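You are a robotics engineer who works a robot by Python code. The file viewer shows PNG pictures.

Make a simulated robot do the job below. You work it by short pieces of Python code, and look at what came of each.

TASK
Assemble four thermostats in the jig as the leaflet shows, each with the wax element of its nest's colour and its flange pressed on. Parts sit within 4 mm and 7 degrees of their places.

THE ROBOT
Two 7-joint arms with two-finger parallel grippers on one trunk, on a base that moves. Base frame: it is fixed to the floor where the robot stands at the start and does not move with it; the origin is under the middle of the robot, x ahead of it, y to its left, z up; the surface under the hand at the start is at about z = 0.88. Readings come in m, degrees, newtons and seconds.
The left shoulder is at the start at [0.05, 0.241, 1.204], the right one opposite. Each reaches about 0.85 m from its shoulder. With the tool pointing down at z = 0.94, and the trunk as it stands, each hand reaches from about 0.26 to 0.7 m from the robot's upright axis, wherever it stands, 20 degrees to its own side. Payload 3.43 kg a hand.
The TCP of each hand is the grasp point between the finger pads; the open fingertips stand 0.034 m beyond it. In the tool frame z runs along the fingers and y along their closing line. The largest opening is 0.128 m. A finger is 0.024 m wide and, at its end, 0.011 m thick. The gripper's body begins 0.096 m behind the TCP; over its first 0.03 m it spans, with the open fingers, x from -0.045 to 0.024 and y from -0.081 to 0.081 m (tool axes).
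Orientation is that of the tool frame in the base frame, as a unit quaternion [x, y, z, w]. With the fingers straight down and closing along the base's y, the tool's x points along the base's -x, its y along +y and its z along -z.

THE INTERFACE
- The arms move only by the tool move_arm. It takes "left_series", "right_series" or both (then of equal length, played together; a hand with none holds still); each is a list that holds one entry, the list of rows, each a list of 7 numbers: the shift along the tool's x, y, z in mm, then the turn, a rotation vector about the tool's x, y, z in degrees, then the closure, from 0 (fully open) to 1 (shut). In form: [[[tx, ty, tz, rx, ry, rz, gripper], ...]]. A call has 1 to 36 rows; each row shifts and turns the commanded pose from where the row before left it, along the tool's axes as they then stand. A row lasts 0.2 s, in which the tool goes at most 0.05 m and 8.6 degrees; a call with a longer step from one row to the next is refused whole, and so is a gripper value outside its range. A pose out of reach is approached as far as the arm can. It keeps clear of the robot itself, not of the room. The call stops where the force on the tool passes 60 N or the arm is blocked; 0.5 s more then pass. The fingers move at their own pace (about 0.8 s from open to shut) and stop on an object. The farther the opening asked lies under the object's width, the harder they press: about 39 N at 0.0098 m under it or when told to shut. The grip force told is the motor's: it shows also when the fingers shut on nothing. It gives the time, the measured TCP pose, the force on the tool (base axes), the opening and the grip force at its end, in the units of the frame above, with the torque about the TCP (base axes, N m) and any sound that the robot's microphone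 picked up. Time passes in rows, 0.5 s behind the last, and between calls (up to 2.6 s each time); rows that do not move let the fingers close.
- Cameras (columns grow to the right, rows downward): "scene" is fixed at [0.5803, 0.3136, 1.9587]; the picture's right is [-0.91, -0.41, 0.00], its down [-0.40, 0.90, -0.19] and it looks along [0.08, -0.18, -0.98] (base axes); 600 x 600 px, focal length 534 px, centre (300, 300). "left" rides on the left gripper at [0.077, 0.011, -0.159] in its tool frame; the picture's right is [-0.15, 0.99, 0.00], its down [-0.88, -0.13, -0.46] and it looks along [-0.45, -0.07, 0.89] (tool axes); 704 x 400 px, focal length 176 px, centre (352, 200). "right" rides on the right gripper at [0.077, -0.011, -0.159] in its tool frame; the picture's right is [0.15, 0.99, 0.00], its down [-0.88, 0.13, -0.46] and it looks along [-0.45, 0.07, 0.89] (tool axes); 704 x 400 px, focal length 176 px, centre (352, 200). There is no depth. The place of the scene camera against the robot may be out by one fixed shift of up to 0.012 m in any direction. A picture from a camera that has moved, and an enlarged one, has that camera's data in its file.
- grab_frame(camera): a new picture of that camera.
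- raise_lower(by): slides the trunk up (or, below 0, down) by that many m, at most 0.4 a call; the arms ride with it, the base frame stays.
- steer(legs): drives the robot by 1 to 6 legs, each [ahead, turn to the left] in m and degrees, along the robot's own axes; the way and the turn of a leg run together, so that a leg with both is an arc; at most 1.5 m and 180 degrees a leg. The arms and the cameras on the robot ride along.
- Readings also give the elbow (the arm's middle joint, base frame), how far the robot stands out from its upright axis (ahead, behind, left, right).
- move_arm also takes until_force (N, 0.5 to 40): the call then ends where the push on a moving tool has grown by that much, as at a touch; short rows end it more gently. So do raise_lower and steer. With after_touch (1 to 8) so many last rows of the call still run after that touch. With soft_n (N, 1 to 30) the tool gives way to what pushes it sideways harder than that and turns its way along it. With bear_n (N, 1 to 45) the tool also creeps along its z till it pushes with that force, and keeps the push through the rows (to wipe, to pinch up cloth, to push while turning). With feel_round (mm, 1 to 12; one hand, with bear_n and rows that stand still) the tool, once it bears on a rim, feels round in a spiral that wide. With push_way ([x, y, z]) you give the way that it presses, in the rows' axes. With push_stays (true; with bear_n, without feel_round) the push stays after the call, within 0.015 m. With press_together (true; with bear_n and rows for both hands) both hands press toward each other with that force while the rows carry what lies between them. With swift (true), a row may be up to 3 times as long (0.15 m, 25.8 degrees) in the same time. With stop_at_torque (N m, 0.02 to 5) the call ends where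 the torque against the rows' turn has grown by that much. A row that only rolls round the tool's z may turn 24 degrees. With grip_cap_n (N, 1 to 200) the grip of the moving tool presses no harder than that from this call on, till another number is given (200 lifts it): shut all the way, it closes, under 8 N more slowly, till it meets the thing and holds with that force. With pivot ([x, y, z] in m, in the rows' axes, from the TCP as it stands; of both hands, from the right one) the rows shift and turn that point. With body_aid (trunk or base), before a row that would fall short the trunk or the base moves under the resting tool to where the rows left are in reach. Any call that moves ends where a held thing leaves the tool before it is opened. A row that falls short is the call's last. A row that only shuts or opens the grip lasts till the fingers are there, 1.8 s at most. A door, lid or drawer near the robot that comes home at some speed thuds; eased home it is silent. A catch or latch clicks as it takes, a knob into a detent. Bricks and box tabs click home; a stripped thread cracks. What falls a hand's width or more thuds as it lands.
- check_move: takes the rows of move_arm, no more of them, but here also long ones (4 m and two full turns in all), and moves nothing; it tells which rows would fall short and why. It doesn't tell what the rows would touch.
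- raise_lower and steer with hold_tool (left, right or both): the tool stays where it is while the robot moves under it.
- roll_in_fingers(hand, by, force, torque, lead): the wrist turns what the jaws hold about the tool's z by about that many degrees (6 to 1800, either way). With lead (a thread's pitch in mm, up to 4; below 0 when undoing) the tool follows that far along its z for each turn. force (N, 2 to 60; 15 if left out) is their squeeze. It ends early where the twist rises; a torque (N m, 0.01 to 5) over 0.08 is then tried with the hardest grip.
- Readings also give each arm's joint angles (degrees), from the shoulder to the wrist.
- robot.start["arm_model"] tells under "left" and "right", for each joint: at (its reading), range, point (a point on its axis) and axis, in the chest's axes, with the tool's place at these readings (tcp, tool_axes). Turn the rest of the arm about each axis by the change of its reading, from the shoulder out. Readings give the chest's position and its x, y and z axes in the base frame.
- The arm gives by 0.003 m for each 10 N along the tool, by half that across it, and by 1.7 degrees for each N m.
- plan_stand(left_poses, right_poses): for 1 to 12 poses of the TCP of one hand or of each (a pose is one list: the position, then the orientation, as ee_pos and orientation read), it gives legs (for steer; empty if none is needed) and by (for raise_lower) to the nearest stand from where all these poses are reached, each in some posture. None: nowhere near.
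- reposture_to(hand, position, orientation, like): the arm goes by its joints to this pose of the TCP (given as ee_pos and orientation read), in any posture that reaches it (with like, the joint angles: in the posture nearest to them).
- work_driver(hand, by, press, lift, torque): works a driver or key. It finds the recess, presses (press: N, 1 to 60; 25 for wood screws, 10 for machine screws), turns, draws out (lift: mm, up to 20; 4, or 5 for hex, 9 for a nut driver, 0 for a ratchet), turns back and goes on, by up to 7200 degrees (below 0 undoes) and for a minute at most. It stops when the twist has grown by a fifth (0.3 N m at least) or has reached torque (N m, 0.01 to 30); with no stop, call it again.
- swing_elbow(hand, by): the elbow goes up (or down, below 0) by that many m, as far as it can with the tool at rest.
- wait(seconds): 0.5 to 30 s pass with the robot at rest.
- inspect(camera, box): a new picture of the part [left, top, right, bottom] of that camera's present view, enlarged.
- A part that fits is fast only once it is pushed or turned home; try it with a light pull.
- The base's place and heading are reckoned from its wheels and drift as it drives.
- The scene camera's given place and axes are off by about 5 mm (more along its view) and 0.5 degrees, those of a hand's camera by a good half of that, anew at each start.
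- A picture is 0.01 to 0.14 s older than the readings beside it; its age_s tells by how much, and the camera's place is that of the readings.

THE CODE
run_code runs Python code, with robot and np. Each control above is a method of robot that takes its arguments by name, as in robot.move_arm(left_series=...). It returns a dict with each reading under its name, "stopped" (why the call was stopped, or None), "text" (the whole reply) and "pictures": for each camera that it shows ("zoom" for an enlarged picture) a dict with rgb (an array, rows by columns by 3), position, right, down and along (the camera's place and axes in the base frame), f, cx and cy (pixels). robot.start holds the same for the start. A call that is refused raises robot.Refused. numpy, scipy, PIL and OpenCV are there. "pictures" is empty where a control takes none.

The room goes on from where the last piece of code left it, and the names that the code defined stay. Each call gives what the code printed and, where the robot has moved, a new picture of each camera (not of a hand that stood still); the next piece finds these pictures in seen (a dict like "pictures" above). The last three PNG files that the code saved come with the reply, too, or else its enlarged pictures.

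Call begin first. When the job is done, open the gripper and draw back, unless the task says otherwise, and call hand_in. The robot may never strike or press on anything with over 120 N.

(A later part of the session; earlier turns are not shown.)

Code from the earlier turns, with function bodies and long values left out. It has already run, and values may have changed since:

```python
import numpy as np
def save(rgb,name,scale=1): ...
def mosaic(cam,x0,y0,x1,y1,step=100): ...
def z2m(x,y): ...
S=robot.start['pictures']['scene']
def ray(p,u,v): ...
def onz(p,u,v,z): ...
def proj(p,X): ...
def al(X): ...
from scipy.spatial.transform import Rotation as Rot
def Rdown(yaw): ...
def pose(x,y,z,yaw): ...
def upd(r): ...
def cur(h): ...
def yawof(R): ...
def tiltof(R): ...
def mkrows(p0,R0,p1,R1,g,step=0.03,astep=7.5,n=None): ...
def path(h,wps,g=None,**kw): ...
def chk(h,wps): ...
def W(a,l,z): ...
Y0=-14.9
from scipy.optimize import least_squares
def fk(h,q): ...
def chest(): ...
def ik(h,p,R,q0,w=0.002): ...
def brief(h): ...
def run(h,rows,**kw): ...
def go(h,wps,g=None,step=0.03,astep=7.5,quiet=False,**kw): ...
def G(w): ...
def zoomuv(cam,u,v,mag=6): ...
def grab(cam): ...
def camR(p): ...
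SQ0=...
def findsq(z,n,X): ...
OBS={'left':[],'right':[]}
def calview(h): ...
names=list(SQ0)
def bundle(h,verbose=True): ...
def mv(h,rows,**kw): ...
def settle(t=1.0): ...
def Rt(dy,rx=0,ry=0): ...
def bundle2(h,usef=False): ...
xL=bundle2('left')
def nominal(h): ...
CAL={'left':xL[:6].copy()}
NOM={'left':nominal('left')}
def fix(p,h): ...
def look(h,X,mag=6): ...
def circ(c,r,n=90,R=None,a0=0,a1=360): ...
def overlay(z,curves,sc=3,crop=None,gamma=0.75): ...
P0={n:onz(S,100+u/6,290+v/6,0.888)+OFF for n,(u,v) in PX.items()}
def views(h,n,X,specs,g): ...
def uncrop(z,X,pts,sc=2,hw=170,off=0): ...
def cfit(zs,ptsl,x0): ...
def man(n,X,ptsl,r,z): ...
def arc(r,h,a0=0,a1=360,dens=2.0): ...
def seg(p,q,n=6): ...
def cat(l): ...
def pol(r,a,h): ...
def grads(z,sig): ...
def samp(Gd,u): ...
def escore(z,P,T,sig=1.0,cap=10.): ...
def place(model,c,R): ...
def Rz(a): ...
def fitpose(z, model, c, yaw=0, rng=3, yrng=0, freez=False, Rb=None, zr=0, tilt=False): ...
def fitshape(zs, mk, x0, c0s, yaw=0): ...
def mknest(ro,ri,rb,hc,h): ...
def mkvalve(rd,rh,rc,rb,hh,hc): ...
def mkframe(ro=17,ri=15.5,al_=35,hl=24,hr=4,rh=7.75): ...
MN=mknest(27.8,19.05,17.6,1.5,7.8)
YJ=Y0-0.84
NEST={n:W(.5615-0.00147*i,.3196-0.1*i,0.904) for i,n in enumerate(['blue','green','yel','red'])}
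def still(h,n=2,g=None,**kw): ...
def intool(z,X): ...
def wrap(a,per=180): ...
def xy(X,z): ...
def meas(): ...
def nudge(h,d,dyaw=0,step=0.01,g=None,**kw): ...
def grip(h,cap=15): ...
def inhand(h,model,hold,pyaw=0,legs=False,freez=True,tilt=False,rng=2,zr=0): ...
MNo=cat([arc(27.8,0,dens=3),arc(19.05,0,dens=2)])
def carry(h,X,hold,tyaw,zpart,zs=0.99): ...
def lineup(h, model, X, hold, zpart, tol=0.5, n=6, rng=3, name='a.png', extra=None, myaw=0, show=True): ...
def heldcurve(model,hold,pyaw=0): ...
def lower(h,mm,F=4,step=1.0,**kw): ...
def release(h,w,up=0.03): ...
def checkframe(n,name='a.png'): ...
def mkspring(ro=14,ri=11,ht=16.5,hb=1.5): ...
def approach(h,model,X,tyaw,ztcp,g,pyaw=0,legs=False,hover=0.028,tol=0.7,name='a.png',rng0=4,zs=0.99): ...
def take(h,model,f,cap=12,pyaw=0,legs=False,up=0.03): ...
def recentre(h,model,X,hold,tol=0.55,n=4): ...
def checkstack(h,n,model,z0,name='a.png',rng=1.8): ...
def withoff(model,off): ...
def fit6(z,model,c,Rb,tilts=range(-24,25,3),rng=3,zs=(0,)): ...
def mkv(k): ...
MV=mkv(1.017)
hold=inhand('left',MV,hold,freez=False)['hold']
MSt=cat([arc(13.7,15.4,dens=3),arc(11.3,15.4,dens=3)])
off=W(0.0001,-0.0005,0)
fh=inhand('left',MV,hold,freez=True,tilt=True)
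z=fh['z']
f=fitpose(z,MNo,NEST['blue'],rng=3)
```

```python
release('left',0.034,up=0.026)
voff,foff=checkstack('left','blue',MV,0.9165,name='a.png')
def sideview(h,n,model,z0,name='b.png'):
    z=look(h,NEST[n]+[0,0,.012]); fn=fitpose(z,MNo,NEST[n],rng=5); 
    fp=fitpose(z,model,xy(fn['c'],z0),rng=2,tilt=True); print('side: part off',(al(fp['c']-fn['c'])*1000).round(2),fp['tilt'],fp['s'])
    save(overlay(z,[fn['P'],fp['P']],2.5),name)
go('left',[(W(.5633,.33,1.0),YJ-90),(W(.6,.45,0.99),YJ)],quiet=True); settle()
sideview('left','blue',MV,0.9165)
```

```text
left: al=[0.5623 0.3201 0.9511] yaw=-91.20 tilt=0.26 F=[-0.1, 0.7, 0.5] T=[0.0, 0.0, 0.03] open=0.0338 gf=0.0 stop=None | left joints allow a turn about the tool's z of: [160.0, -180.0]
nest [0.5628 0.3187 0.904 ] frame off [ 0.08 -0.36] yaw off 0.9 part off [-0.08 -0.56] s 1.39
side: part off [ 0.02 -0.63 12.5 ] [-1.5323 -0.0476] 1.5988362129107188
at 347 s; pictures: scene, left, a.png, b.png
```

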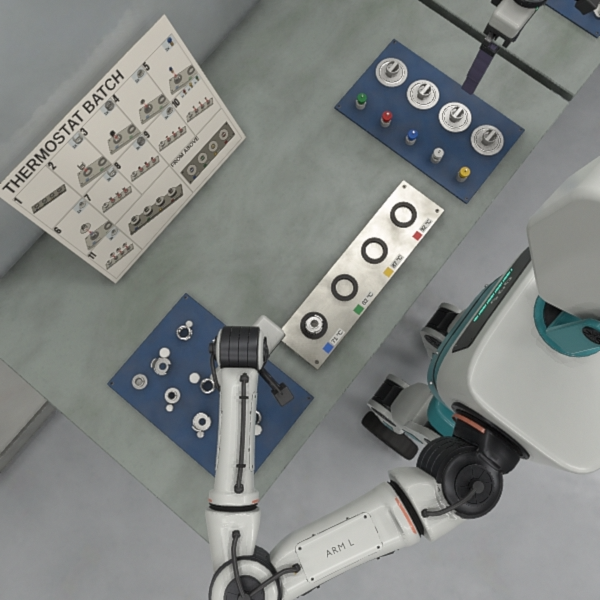

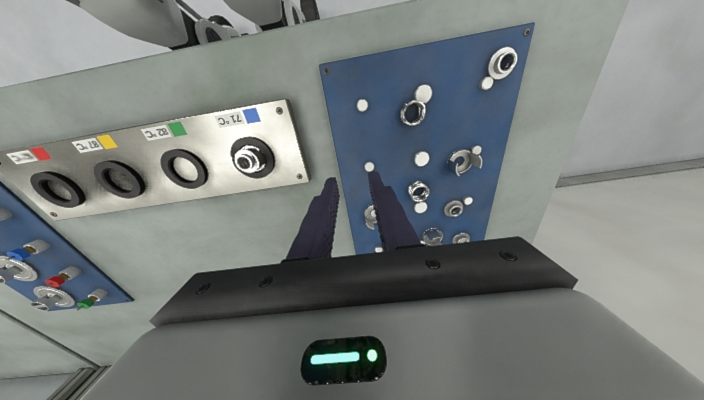

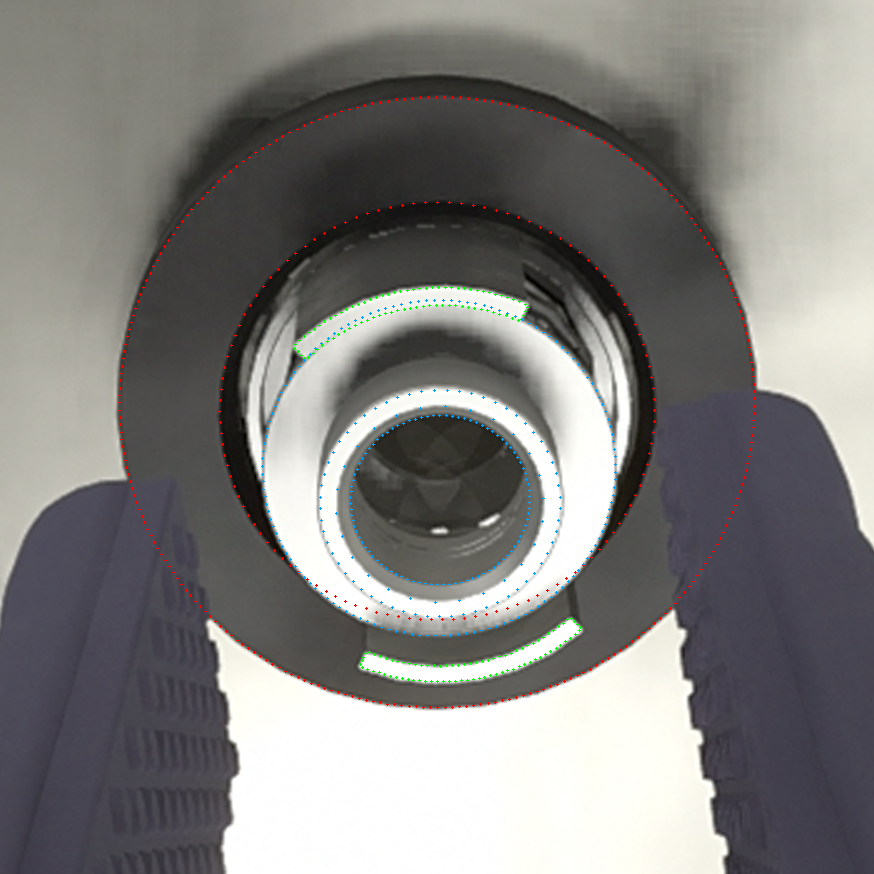

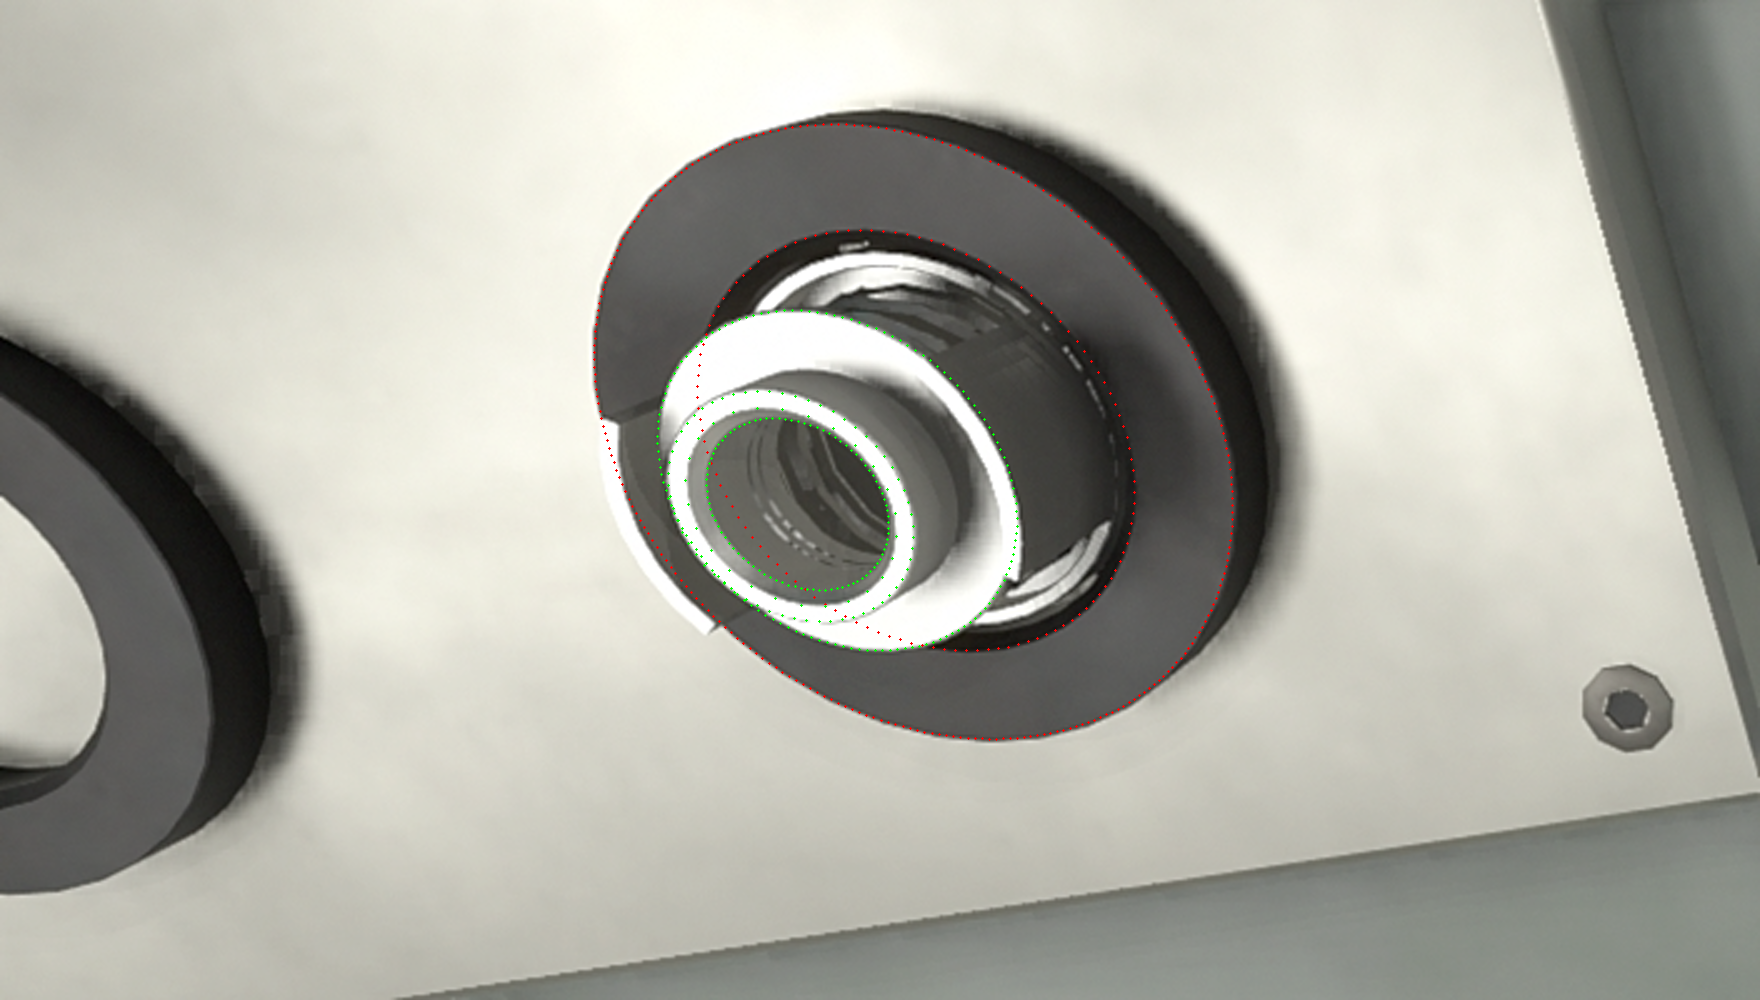

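```python
go('left',[(W(.58,.60,1.06),YJ)],quiet=True)
OBS['right']=[]
for i,n in enumerate(names): SQ0[n]=xL[6+3*i:9+3*i].copy()
go('right',[(W(.56,.05,1.05),Y0)],quiet=True)
views=[(.55,.08,1.0,0,0,0),(.55,.1,1.0,0,0,20),(.55,.15,1.0,0,0,-20),(.55,.12,1.01,0,20,0),(.55,.16,1.01,0,-20,0),(.55,.08,.965,0,0,0),(.55,.12,.965,-45,0,0),(.55,.10,.965,-88,0,0),(.55,.12,1.01,-88,0,20),(.55,.12,1.01,-88,20,0),(.55,.18,.965,-88,0,0),(.55,.15,.965,-60,0,0),(.53,.08,1.03,0,0,0),(.55,.15,.965,45,0,0),(.55,.2,.965,75,0,0),(.55,.2,1.0,60,0,15),(.55,.2,.965,0,0,0),(.55,.04,.965,0,0,0)]
for a,l,z,dy,rx,ry in views:
    t=chk('right',[(W(a,l,z),Rt(dy,rx,ry))])
    if 'every row' not in t: print('skip',t); continue
    go('right',[(W(a,l,z),Rt(dy,rx,ry))],quiet=True); settle(); calview('right')
xR=bundle2('right')
CAL['right']=xR[:6].copy(); NOM['right']=nominal('right'); print(NOM['right'][0])
z=look('right',NEST['red']); f=fitpose(z,MN,NEST['red'],rng=4); print(al(f['c']),al(NEST['red']))
save(overlay(z,[f['P']],2.5),'a.png')
```

```text
{'blue': np.float64(17.2), 'green': np.float64(16.1), 'yel': np.float64(17.2), 'red': np.float64(17.2)} [0.5507 0.0803 1.0015] 0.42 0.41
{'blue': np.float64(16.7), 'green': np.float64(15.8), 'yel': np.float64(17.6), 'red': np.float64(16.8)} [0.5487 0.0994 0.9992] -0.16 20.11
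{'blue': np.float64(17.0), 'green': np.float64(16.5), 'yel': np.float64(17.2), 'red': np.float64(17.2)} [0.5494 0.1509 1.0007] 0.08 20.1
{'blue': np.float64(16.6), 'green': np.float64(16.0), 'yel': np.float64(17.2), 'red': np.float64(17.6)} [0.5499 0.1196 1.0105] -0.19 19.96
{'blue': np.float64(17.1), 'green': np.float64(15.9), 'yel': np.float64(17.5), 'red': np.float64(17.0)} [0.5506 0.1604 1.0088] -0.13 19.53
{'blue': np.float64(17.2), 'green': np.float64(16.4), 'yel': np.float64(17.2), 'red': np.float64(17.2)} [0.5475 0.0813 0.964 ] 0.19 0.36
{'green': np.float64(16.4), 'yel': np.float64(17.5)} [0.552  0.1176 0.9645] -45.0 0.26
{'green': np.float64(16.6), 'yel': np.float64(17.5), 'red': np.float64(16.9)} [0.5493 0.1006 0.9649] -87.92 0.26
{'blue': np.float64(16.6), 'green': np.float64(16.2), 'yel': np.float64(17.6), 'red': np.float64(16.5)} [0.5494 0.1206 1.0113] -87.98 19.93
{'green': np.float64(16.5), 'yel': np.float64(17.2), 'red': np.float64(17.3)} [0.551  0.1205 1.0089] -88.18 20.44
{'green': np.float64(16.9), 'yel': np.float64(16.7)} [0.5503 0.1806 0.9654] -87.92 0.23
{'green': np.float64(16.4), 'yel': np.float64(16.8), 'red': np.float64(17.3)} [0.5502 0.1489 0.9646] -59.99 0.26
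{'blue': np.float64(17.1), 'green': np.float64(16.0), 'yel': np.float64(17.1), 'red': np.float64(16.9)} [0.529  0.0801 1.0298] -0.27 0.62
{'green': np.float64(8.6), 'yel': np.float64(17.3), 'red': np.float64(16.8)} [0.5502 0.1482 0.9641] 45.17 0.41
{'blue': np.float64(15.6), 'green': np.float64(15.8), 'yel': np.float64(17.5)} [0.5502 0.2006 0.9645] 75.41 0.26
{'blue': np.float64(16.1), 'green': np.float64(16.3), 'yel': np.float64(17.4), 'red': np.float64(16.8)} [0.5508 0.1997 1.0011] 59.83 14.96
{'blue': np.float64(16.6), 'green': np.float64(16.6), 'yel': np.float64(17.1), 'red': np.float64(17.4)} [0.5492 0.2033 0.965 ] 0.08 0.16
{'blue': np.float64(17.2), 'green': np.float64(16.7), 'yel': np.float64(17.0), 'red': np.float64(17.7)} [0.5507 0.0378 0.9655] -0.27 0.23
dt mm [-2.899 -3.101 -1.829] dr deg [-0.0748  0.1184  0.167 ] f,k [0. 0.] chi2 76.59830238332901 dof 62
sd [       0.6348        0.6216        0.7506        2.0252        2.4234        2.3404        0.6272        0.9687        1.1121  4590176.3639  3018685.1641
 41987018.9612        0.2006        0.1916        0.6937        0.3255        0.3273        0.7346        0.001         0.001 ]
blue [0.5131 0.3377 0.8966]
green [ -0.7636  -1.1915 -13.7406]
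yel [0.5115 0.1366 0.8965]
red [0.5107 0.0362 0.8964]
view rms [0.5432 0.6014 0.3502] [0.0651 0.0477 0.0527]
[ 0.0766 -0.0123 -0.1601]
[0.5624 0.0195 0.904 ] [0.5589 0.0195 0.904 ]
at 395 s; pictures: scene, right, left, a.png
```

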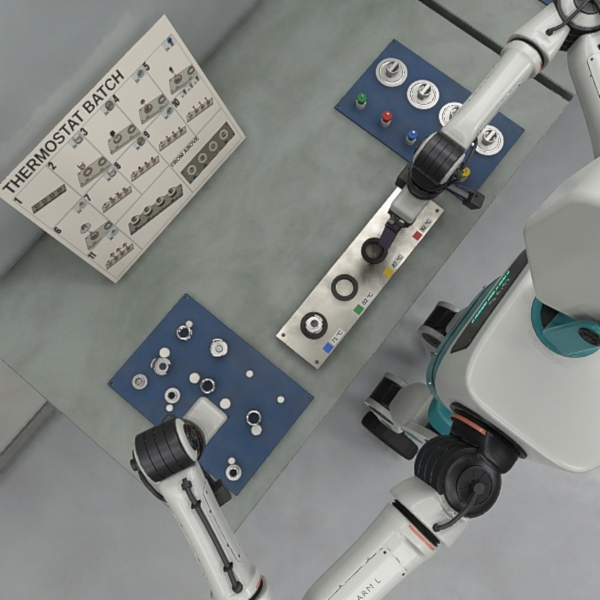

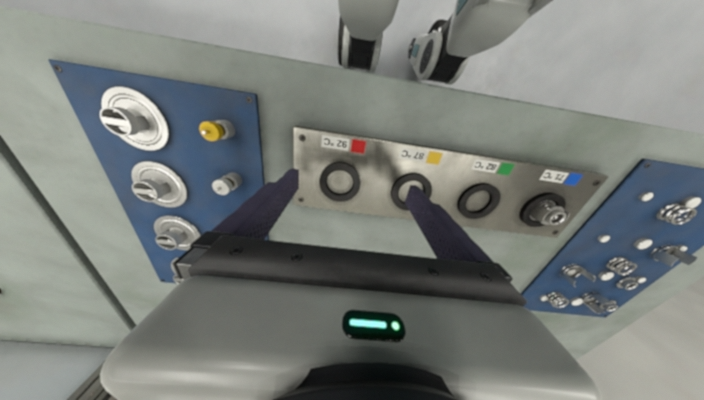

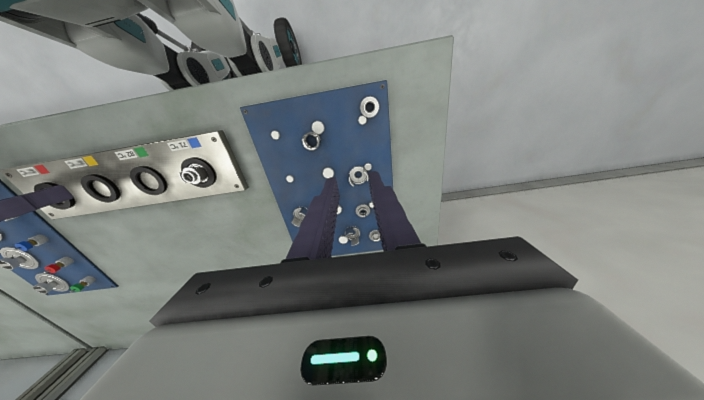

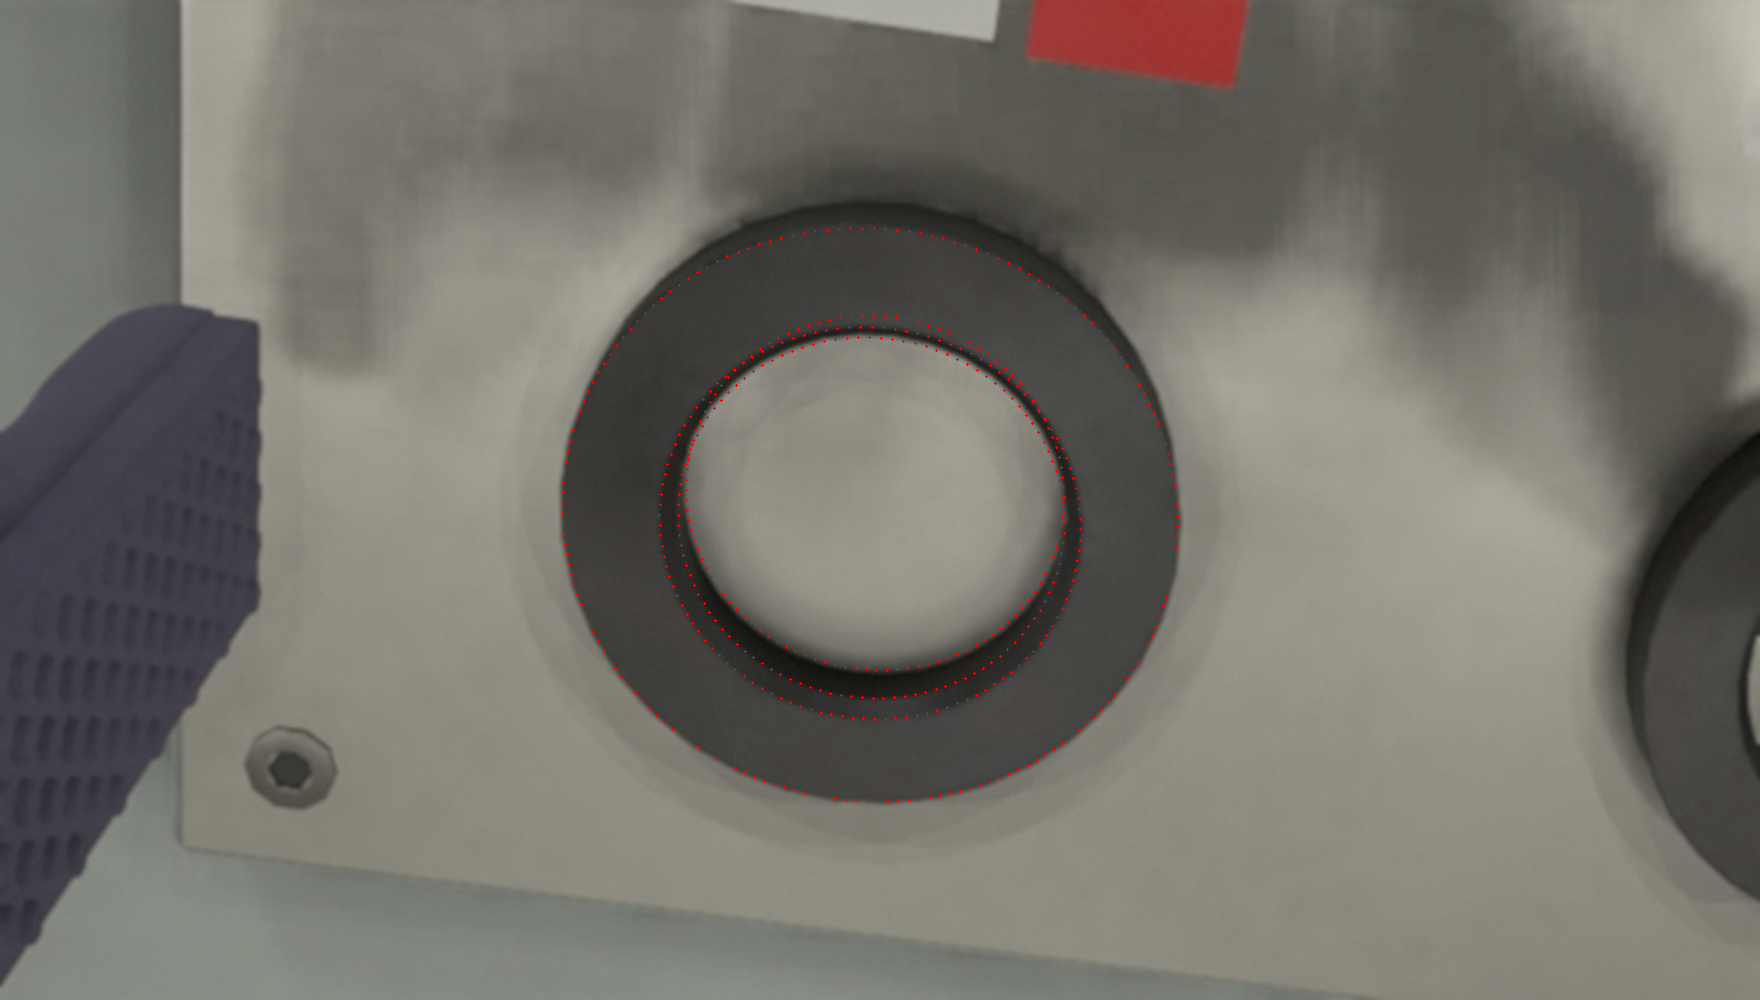

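```python
def bundle3(h,thr):
    nv=len(OBS[h])
    def lm(x,n): return x[6:9]-0.1*names.index(n)*np.array([-np.sin(x[9]),np.cos(x[9]),0])
    def res(x):
        out=[]
        for i,ob in enumerate(OBS[h]):
            e=x[10+6*i:16+6*i]
            Rn=Rot.from_rotvec(e[3:])*ob['R']; tc=ob['tcp'][0]
            pos=tc+Rot.from_rotvec(e[3:]).apply(ob['pos']-tc)+e[:3]
            R=Rn*Rot.from_rotvec(x[3:6]); c=pos+Rn.apply(x[:3])
            for n,(uv,s) in ob['o'].items():
                if s<thr[n]: continue
                q=R.inv().apply(lm(x,n)-c); u=q[:2]/q[2]; out+=list((u-uv)*q[2]*1000/0.1)
            out+=list(e[:3]/0.0005)+list(e[3:]/np.radians(0.1))
        return np.array(out)
    x0=np.r_[np.zeros(6),SQ0['blue'],np.radians(YJ),np.zeros(6*nv)]
    s=least_squares(res,x0,x_scale=0.001,loss='soft_l1',f_scale=2)
    print('dt mm',s.x[:3]*1000,'dr deg',np.degrees(s.x[3:6]),'chi2',np.sum(s.fun**2),'dof',len(s.fun)-len(x0),'blue',al(s.x[6:9]),'yaw',np.degrees(s.x[9])-Y0)
    cov=np.linalg.inv(s.jac.T@s.jac); print('sd',np.sqrt(np.diag(cov))[:10]*1000)
    return s.x
xL3=bundle3('left',dict(blue=.017,green=.0167,yel=.017,red=.017))
xR3=bundle3('right',dict(blue=.0164,green=.0157,yel=.0165,red=.0164))
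CAL['right']=xR3[:6].copy()
PR=dict(fl1=(370,314),fl2=(558,447),fl3=(750,583),fl4=(944,720),green=(184,512),red=(333,617),blue=(482,725),white=(633,835),yel=(786,945))
for n,(u,v) in PR.items(): P0[n]=onz(S,330+u/6,20+v/6,0.888)+W(0.003,0.006,0); print(n,al(P0[n]))
go('right',[(W(.6,.06,0.97),Y0)]); settle()
zw=look('right',P0['blue']+[0,0,.015]); save(overlay(zw,[circ(xy(P0['blue'],.886),.01)],2.5),'a.png')
zf=look('right',P0['fl4']+[0,0,.015],4); save(overlay(zf,[],2.5),'b.png')
```

```text
dt mm [-1.0845 -0.1292 11.2417] dr deg [ 0.3631 -0.1788  0.4518] chi2 65.71847079818468 dof 94 blue [0.5139 0.3368 0.8961] yaw -0.7603399657123244
sd [0.3085 0.47   0.6264 1.2767 1.5676 2.7335 0.3482 0.1807 0.7027 3.0134]
dt mm [-2.4993 -3.0648 -0.9082] dr deg [-0.016   0.0196  0.1676] chi2 107.52116618428235 dof 110 blue [0.5131 0.3365 0.8965] yaw -0.465638323953943
sd [0.3106 0.4905 0.6474 1.3245 1.3277 2.3266 0.5273 0.2004 0.7187 2.5431]
fl1 [ 0.7804 -0.2375  0.888 ]
fl2 [ 0.6936 -0.2373  0.888 ]
fl3 [ 0.6064 -0.2371  0.888 ]
fl4 [ 0.5201 -0.237   0.888 ]
green [ 0.785 -0.13   0.888]
red [ 0.717  -0.1307  0.888 ]
blue [ 0.6493 -0.1305  0.888 ]
white [ 0.5815 -0.1301  0.888 ]
yel [ 0.5141 -0.1302  0.888 ]
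right: al=[0.6    0.0609 0.9696] yaw=0.20 tilt=0.26 F=[-0.1, 0.3, -0.5] T=[0.0, -0.02, 0.01] open=0.1281 gf=0.0 stop=None | right joints allow a turn about the tool's z of: [270.0, -70.0]
at 397 s; pictures: scene, right, a.png, b.png
```

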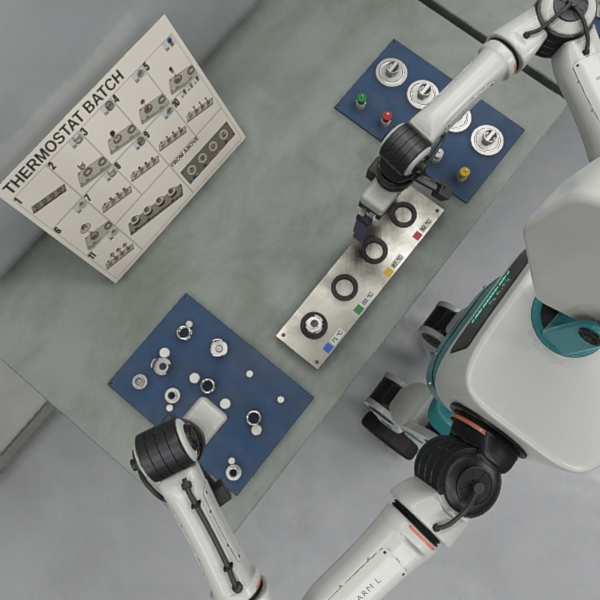

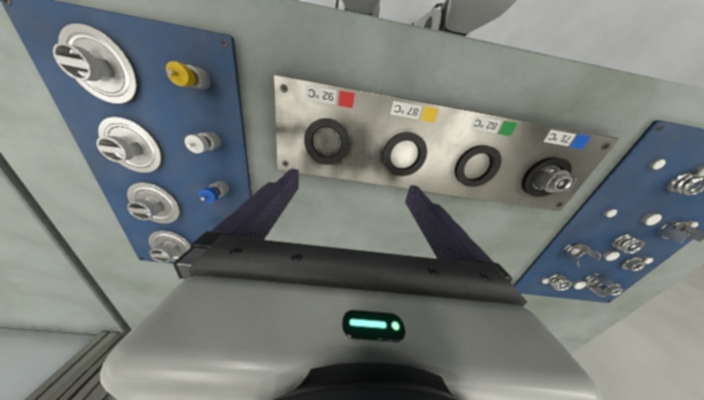

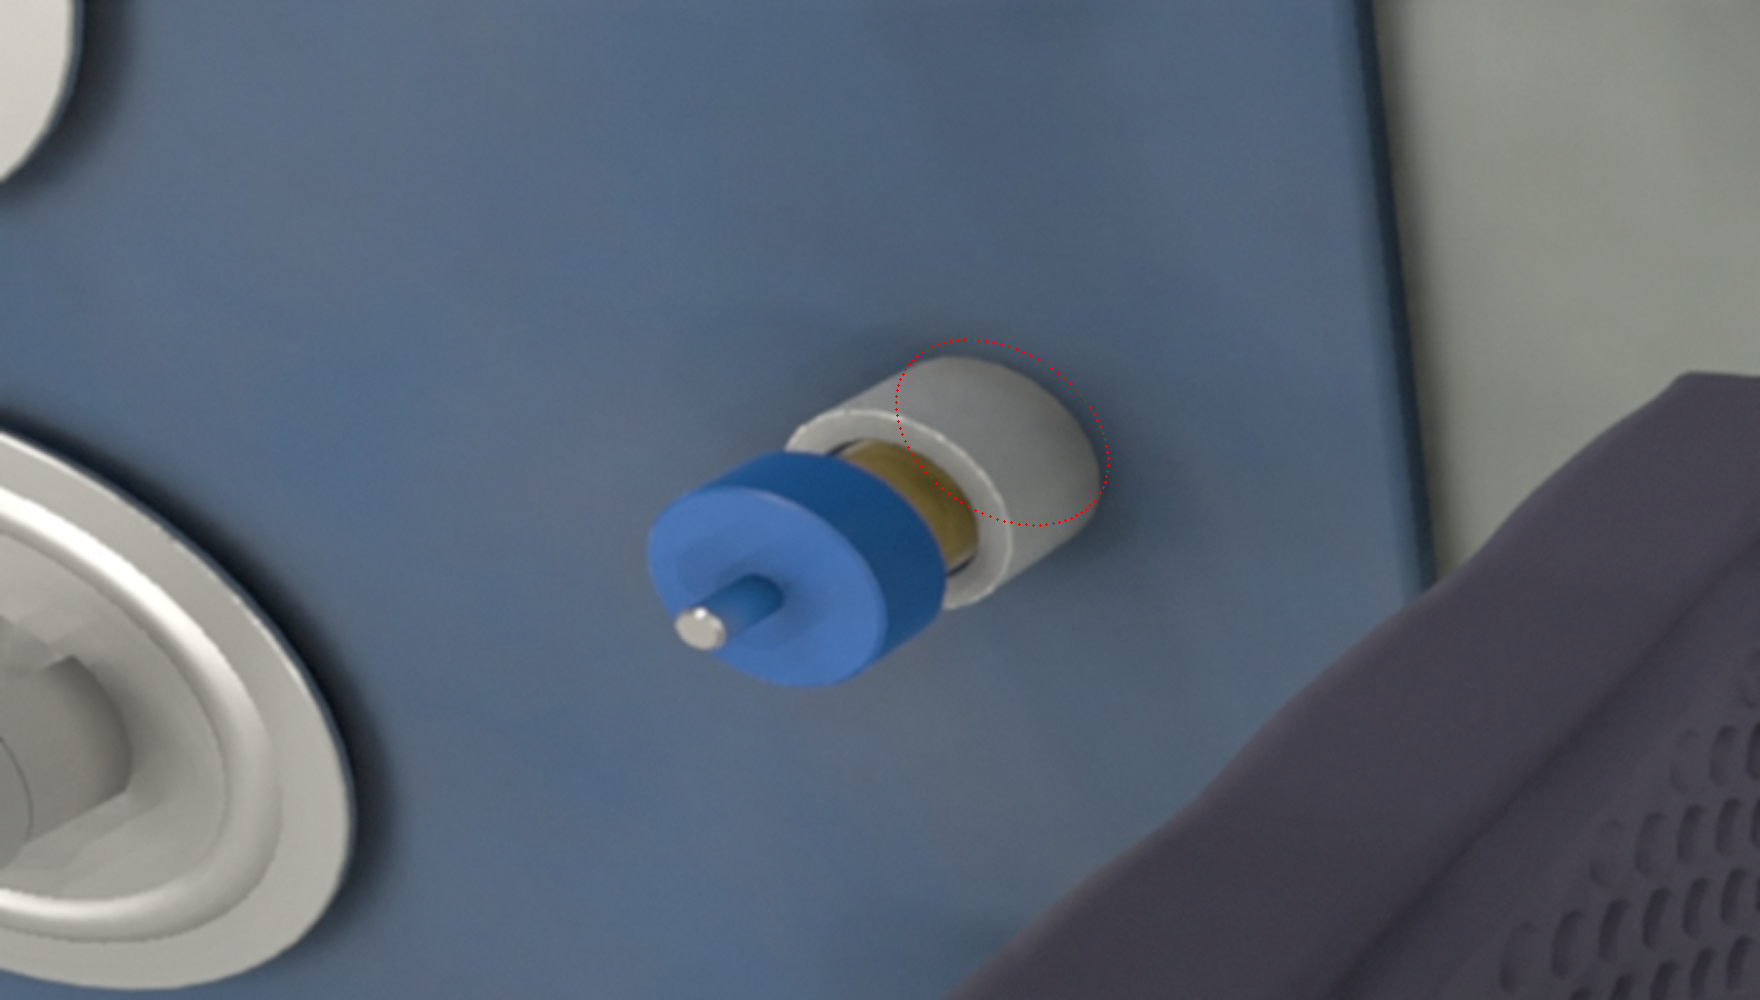

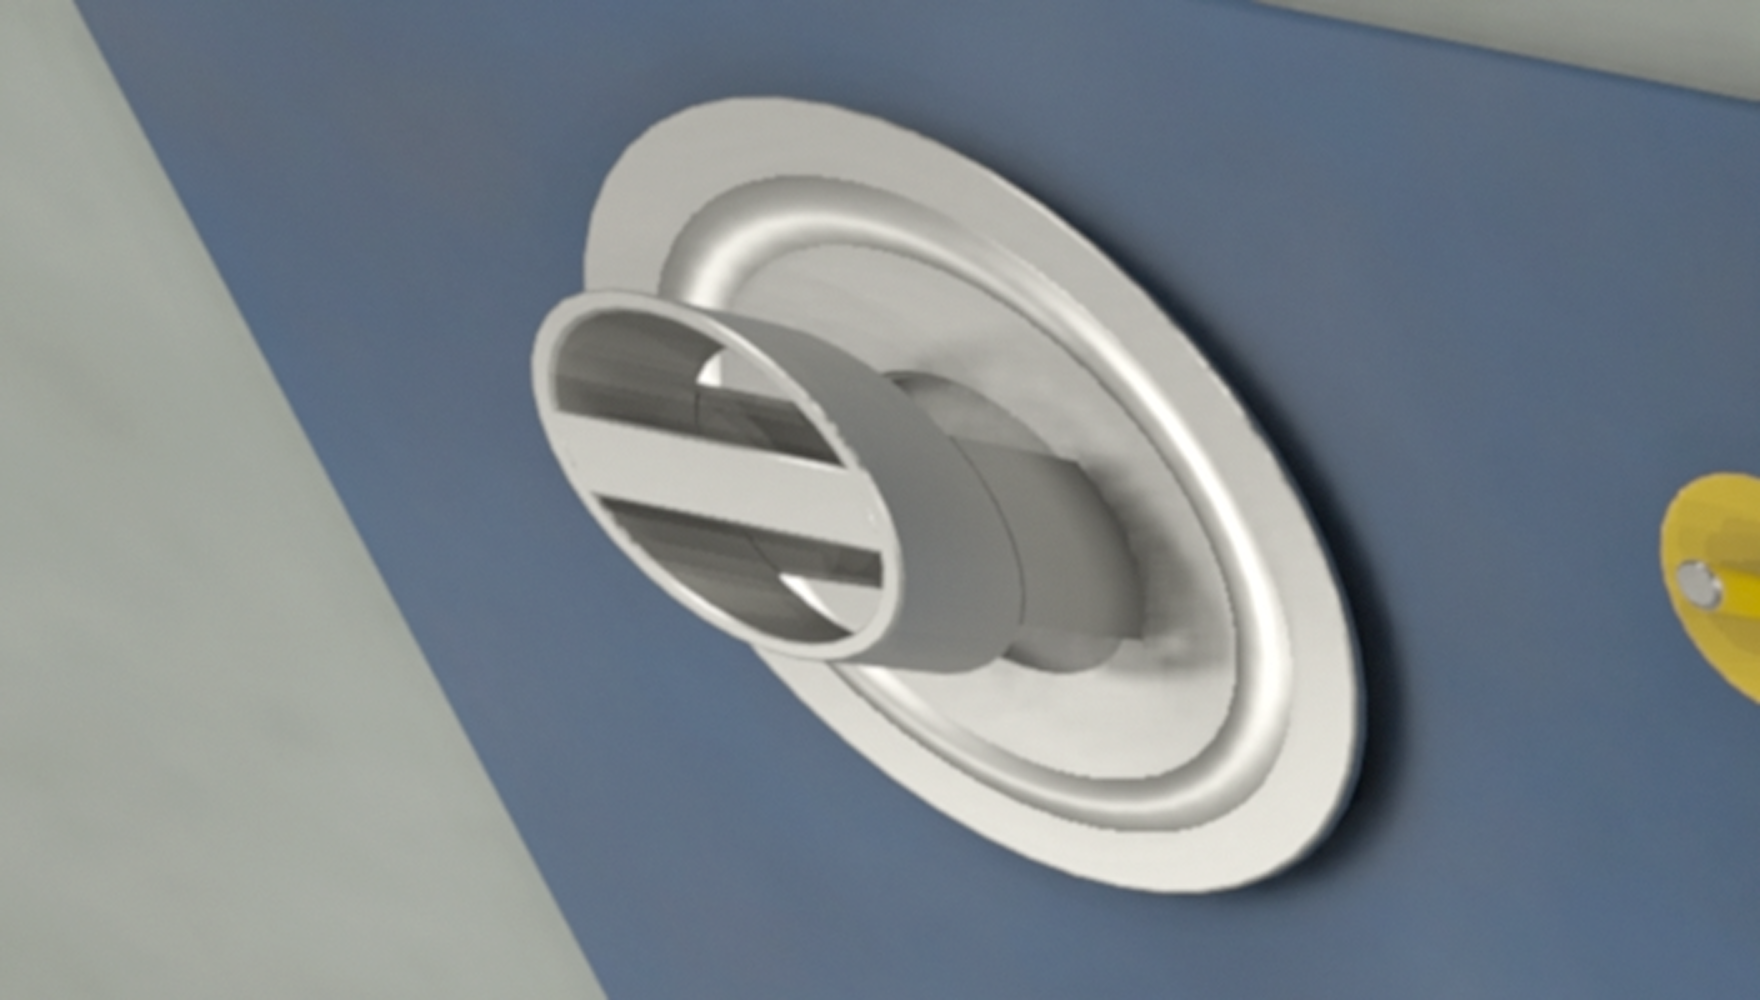

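```python
def axfit(z,groups,z0,X,sc=2.5):
    def res(x):
        o=[]
        for i,g in enumerate(groups):
            h=z0+(x[2+2*i+1] if i else 0)
            for u,v in g:
                d=onz(z,u/sc,v/sc,h)[:2]-x[:2]
                o+= [(np.linalg.norm(d)-x[2+2*i])*1000] if len(g)>1 else list(d*1000)
        return o+[x[3]*1000]
    x0=np.r_[X[:2],np.ravel([[0.01,0.01*i] for i in range(len(groups))])]
    s=least_squares(res,x0,x_scale=.001); print(al(np.r_[s.x[:2],z0]),(s.x[2:].reshape(-1,2)*1000).round(2).tolist(),np.std(s.fun).round(2)); return s.x
axfit(zw,[[(915,365),(950,357),(1020,375),(1080,425),(1100,485),(1088,525)],[(787,445),(850,410),(930,428),(995,485),(1013,545),(995,592),(950,608)],[(750,460),(800,452),(880,478),(935,535),(946,580),(932,620)],[(648,550),(680,500),(735,487),(820,515),(878,580),(886,615),(860,672),(805,687),(720,655)],[(700,628)]],0.8865,P0['blue'])
axfit(zf,[[(585,270),(620,160),(760,97),(1000,178),(1240,400),(1357,720),(1310,845),(1180,892),(900,790)],[(1075,462),(1130,530),(1147,590),(1140,640)],[(800,335),(950,432),(1025,600),(1003,657),(945,673)],[(532,370),(560,305),(615,290),(750,345),(880,500),(905,590),(875,645),(820,660),(650,575)]],0.8905,P0['fl4'])
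zw2=look('right',P0['yel']+[0,0,.015]); 
go('right',[(W(.6,.06,1.01),Y0),(xy(P0['blue'],1.01),Y0)],g=G(0.05),quiet=True); go('right',[(xy(P0['blue'],0.985),Y0)]); settle()
zw3=look('right',P0['blue']+[0,0,.015]); save(overlay(zw3,[],2.5),'a.png')
zf3=look('right',P0['fl3']+[0,0,.015],6); save(overlay(zf3,[],2.5),'b.png')
save(overlay(zw2,[],2.5),'c.png')
```

```text
[ 0.6516 -0.1319  0.8865] [[10.53, 0.0], [10.51, 13.41], [9.87, 21.98], [9.96, 30.11], [10.0, 38.3]] 0.1
[ 0.5203 -0.2355  0.8905] [[35.27, 0.0], [11.67, -3.24], [14.44, 10.34], [14.77, 20.67]] 0.23
right: al=[ 0.6493 -0.1288  0.9846] yaw=0.31 tilt=0.26 F=[-0.3, -0.2, -0.3] T=[-0.02, -0.02, 0.01] open=0.0506 gf=0.0 stop=None | right joints allow a turn about the tool's z of: [300.0, -40.0]
at 401 s; pictures: scene, right, a.png, b.png, c.png
```

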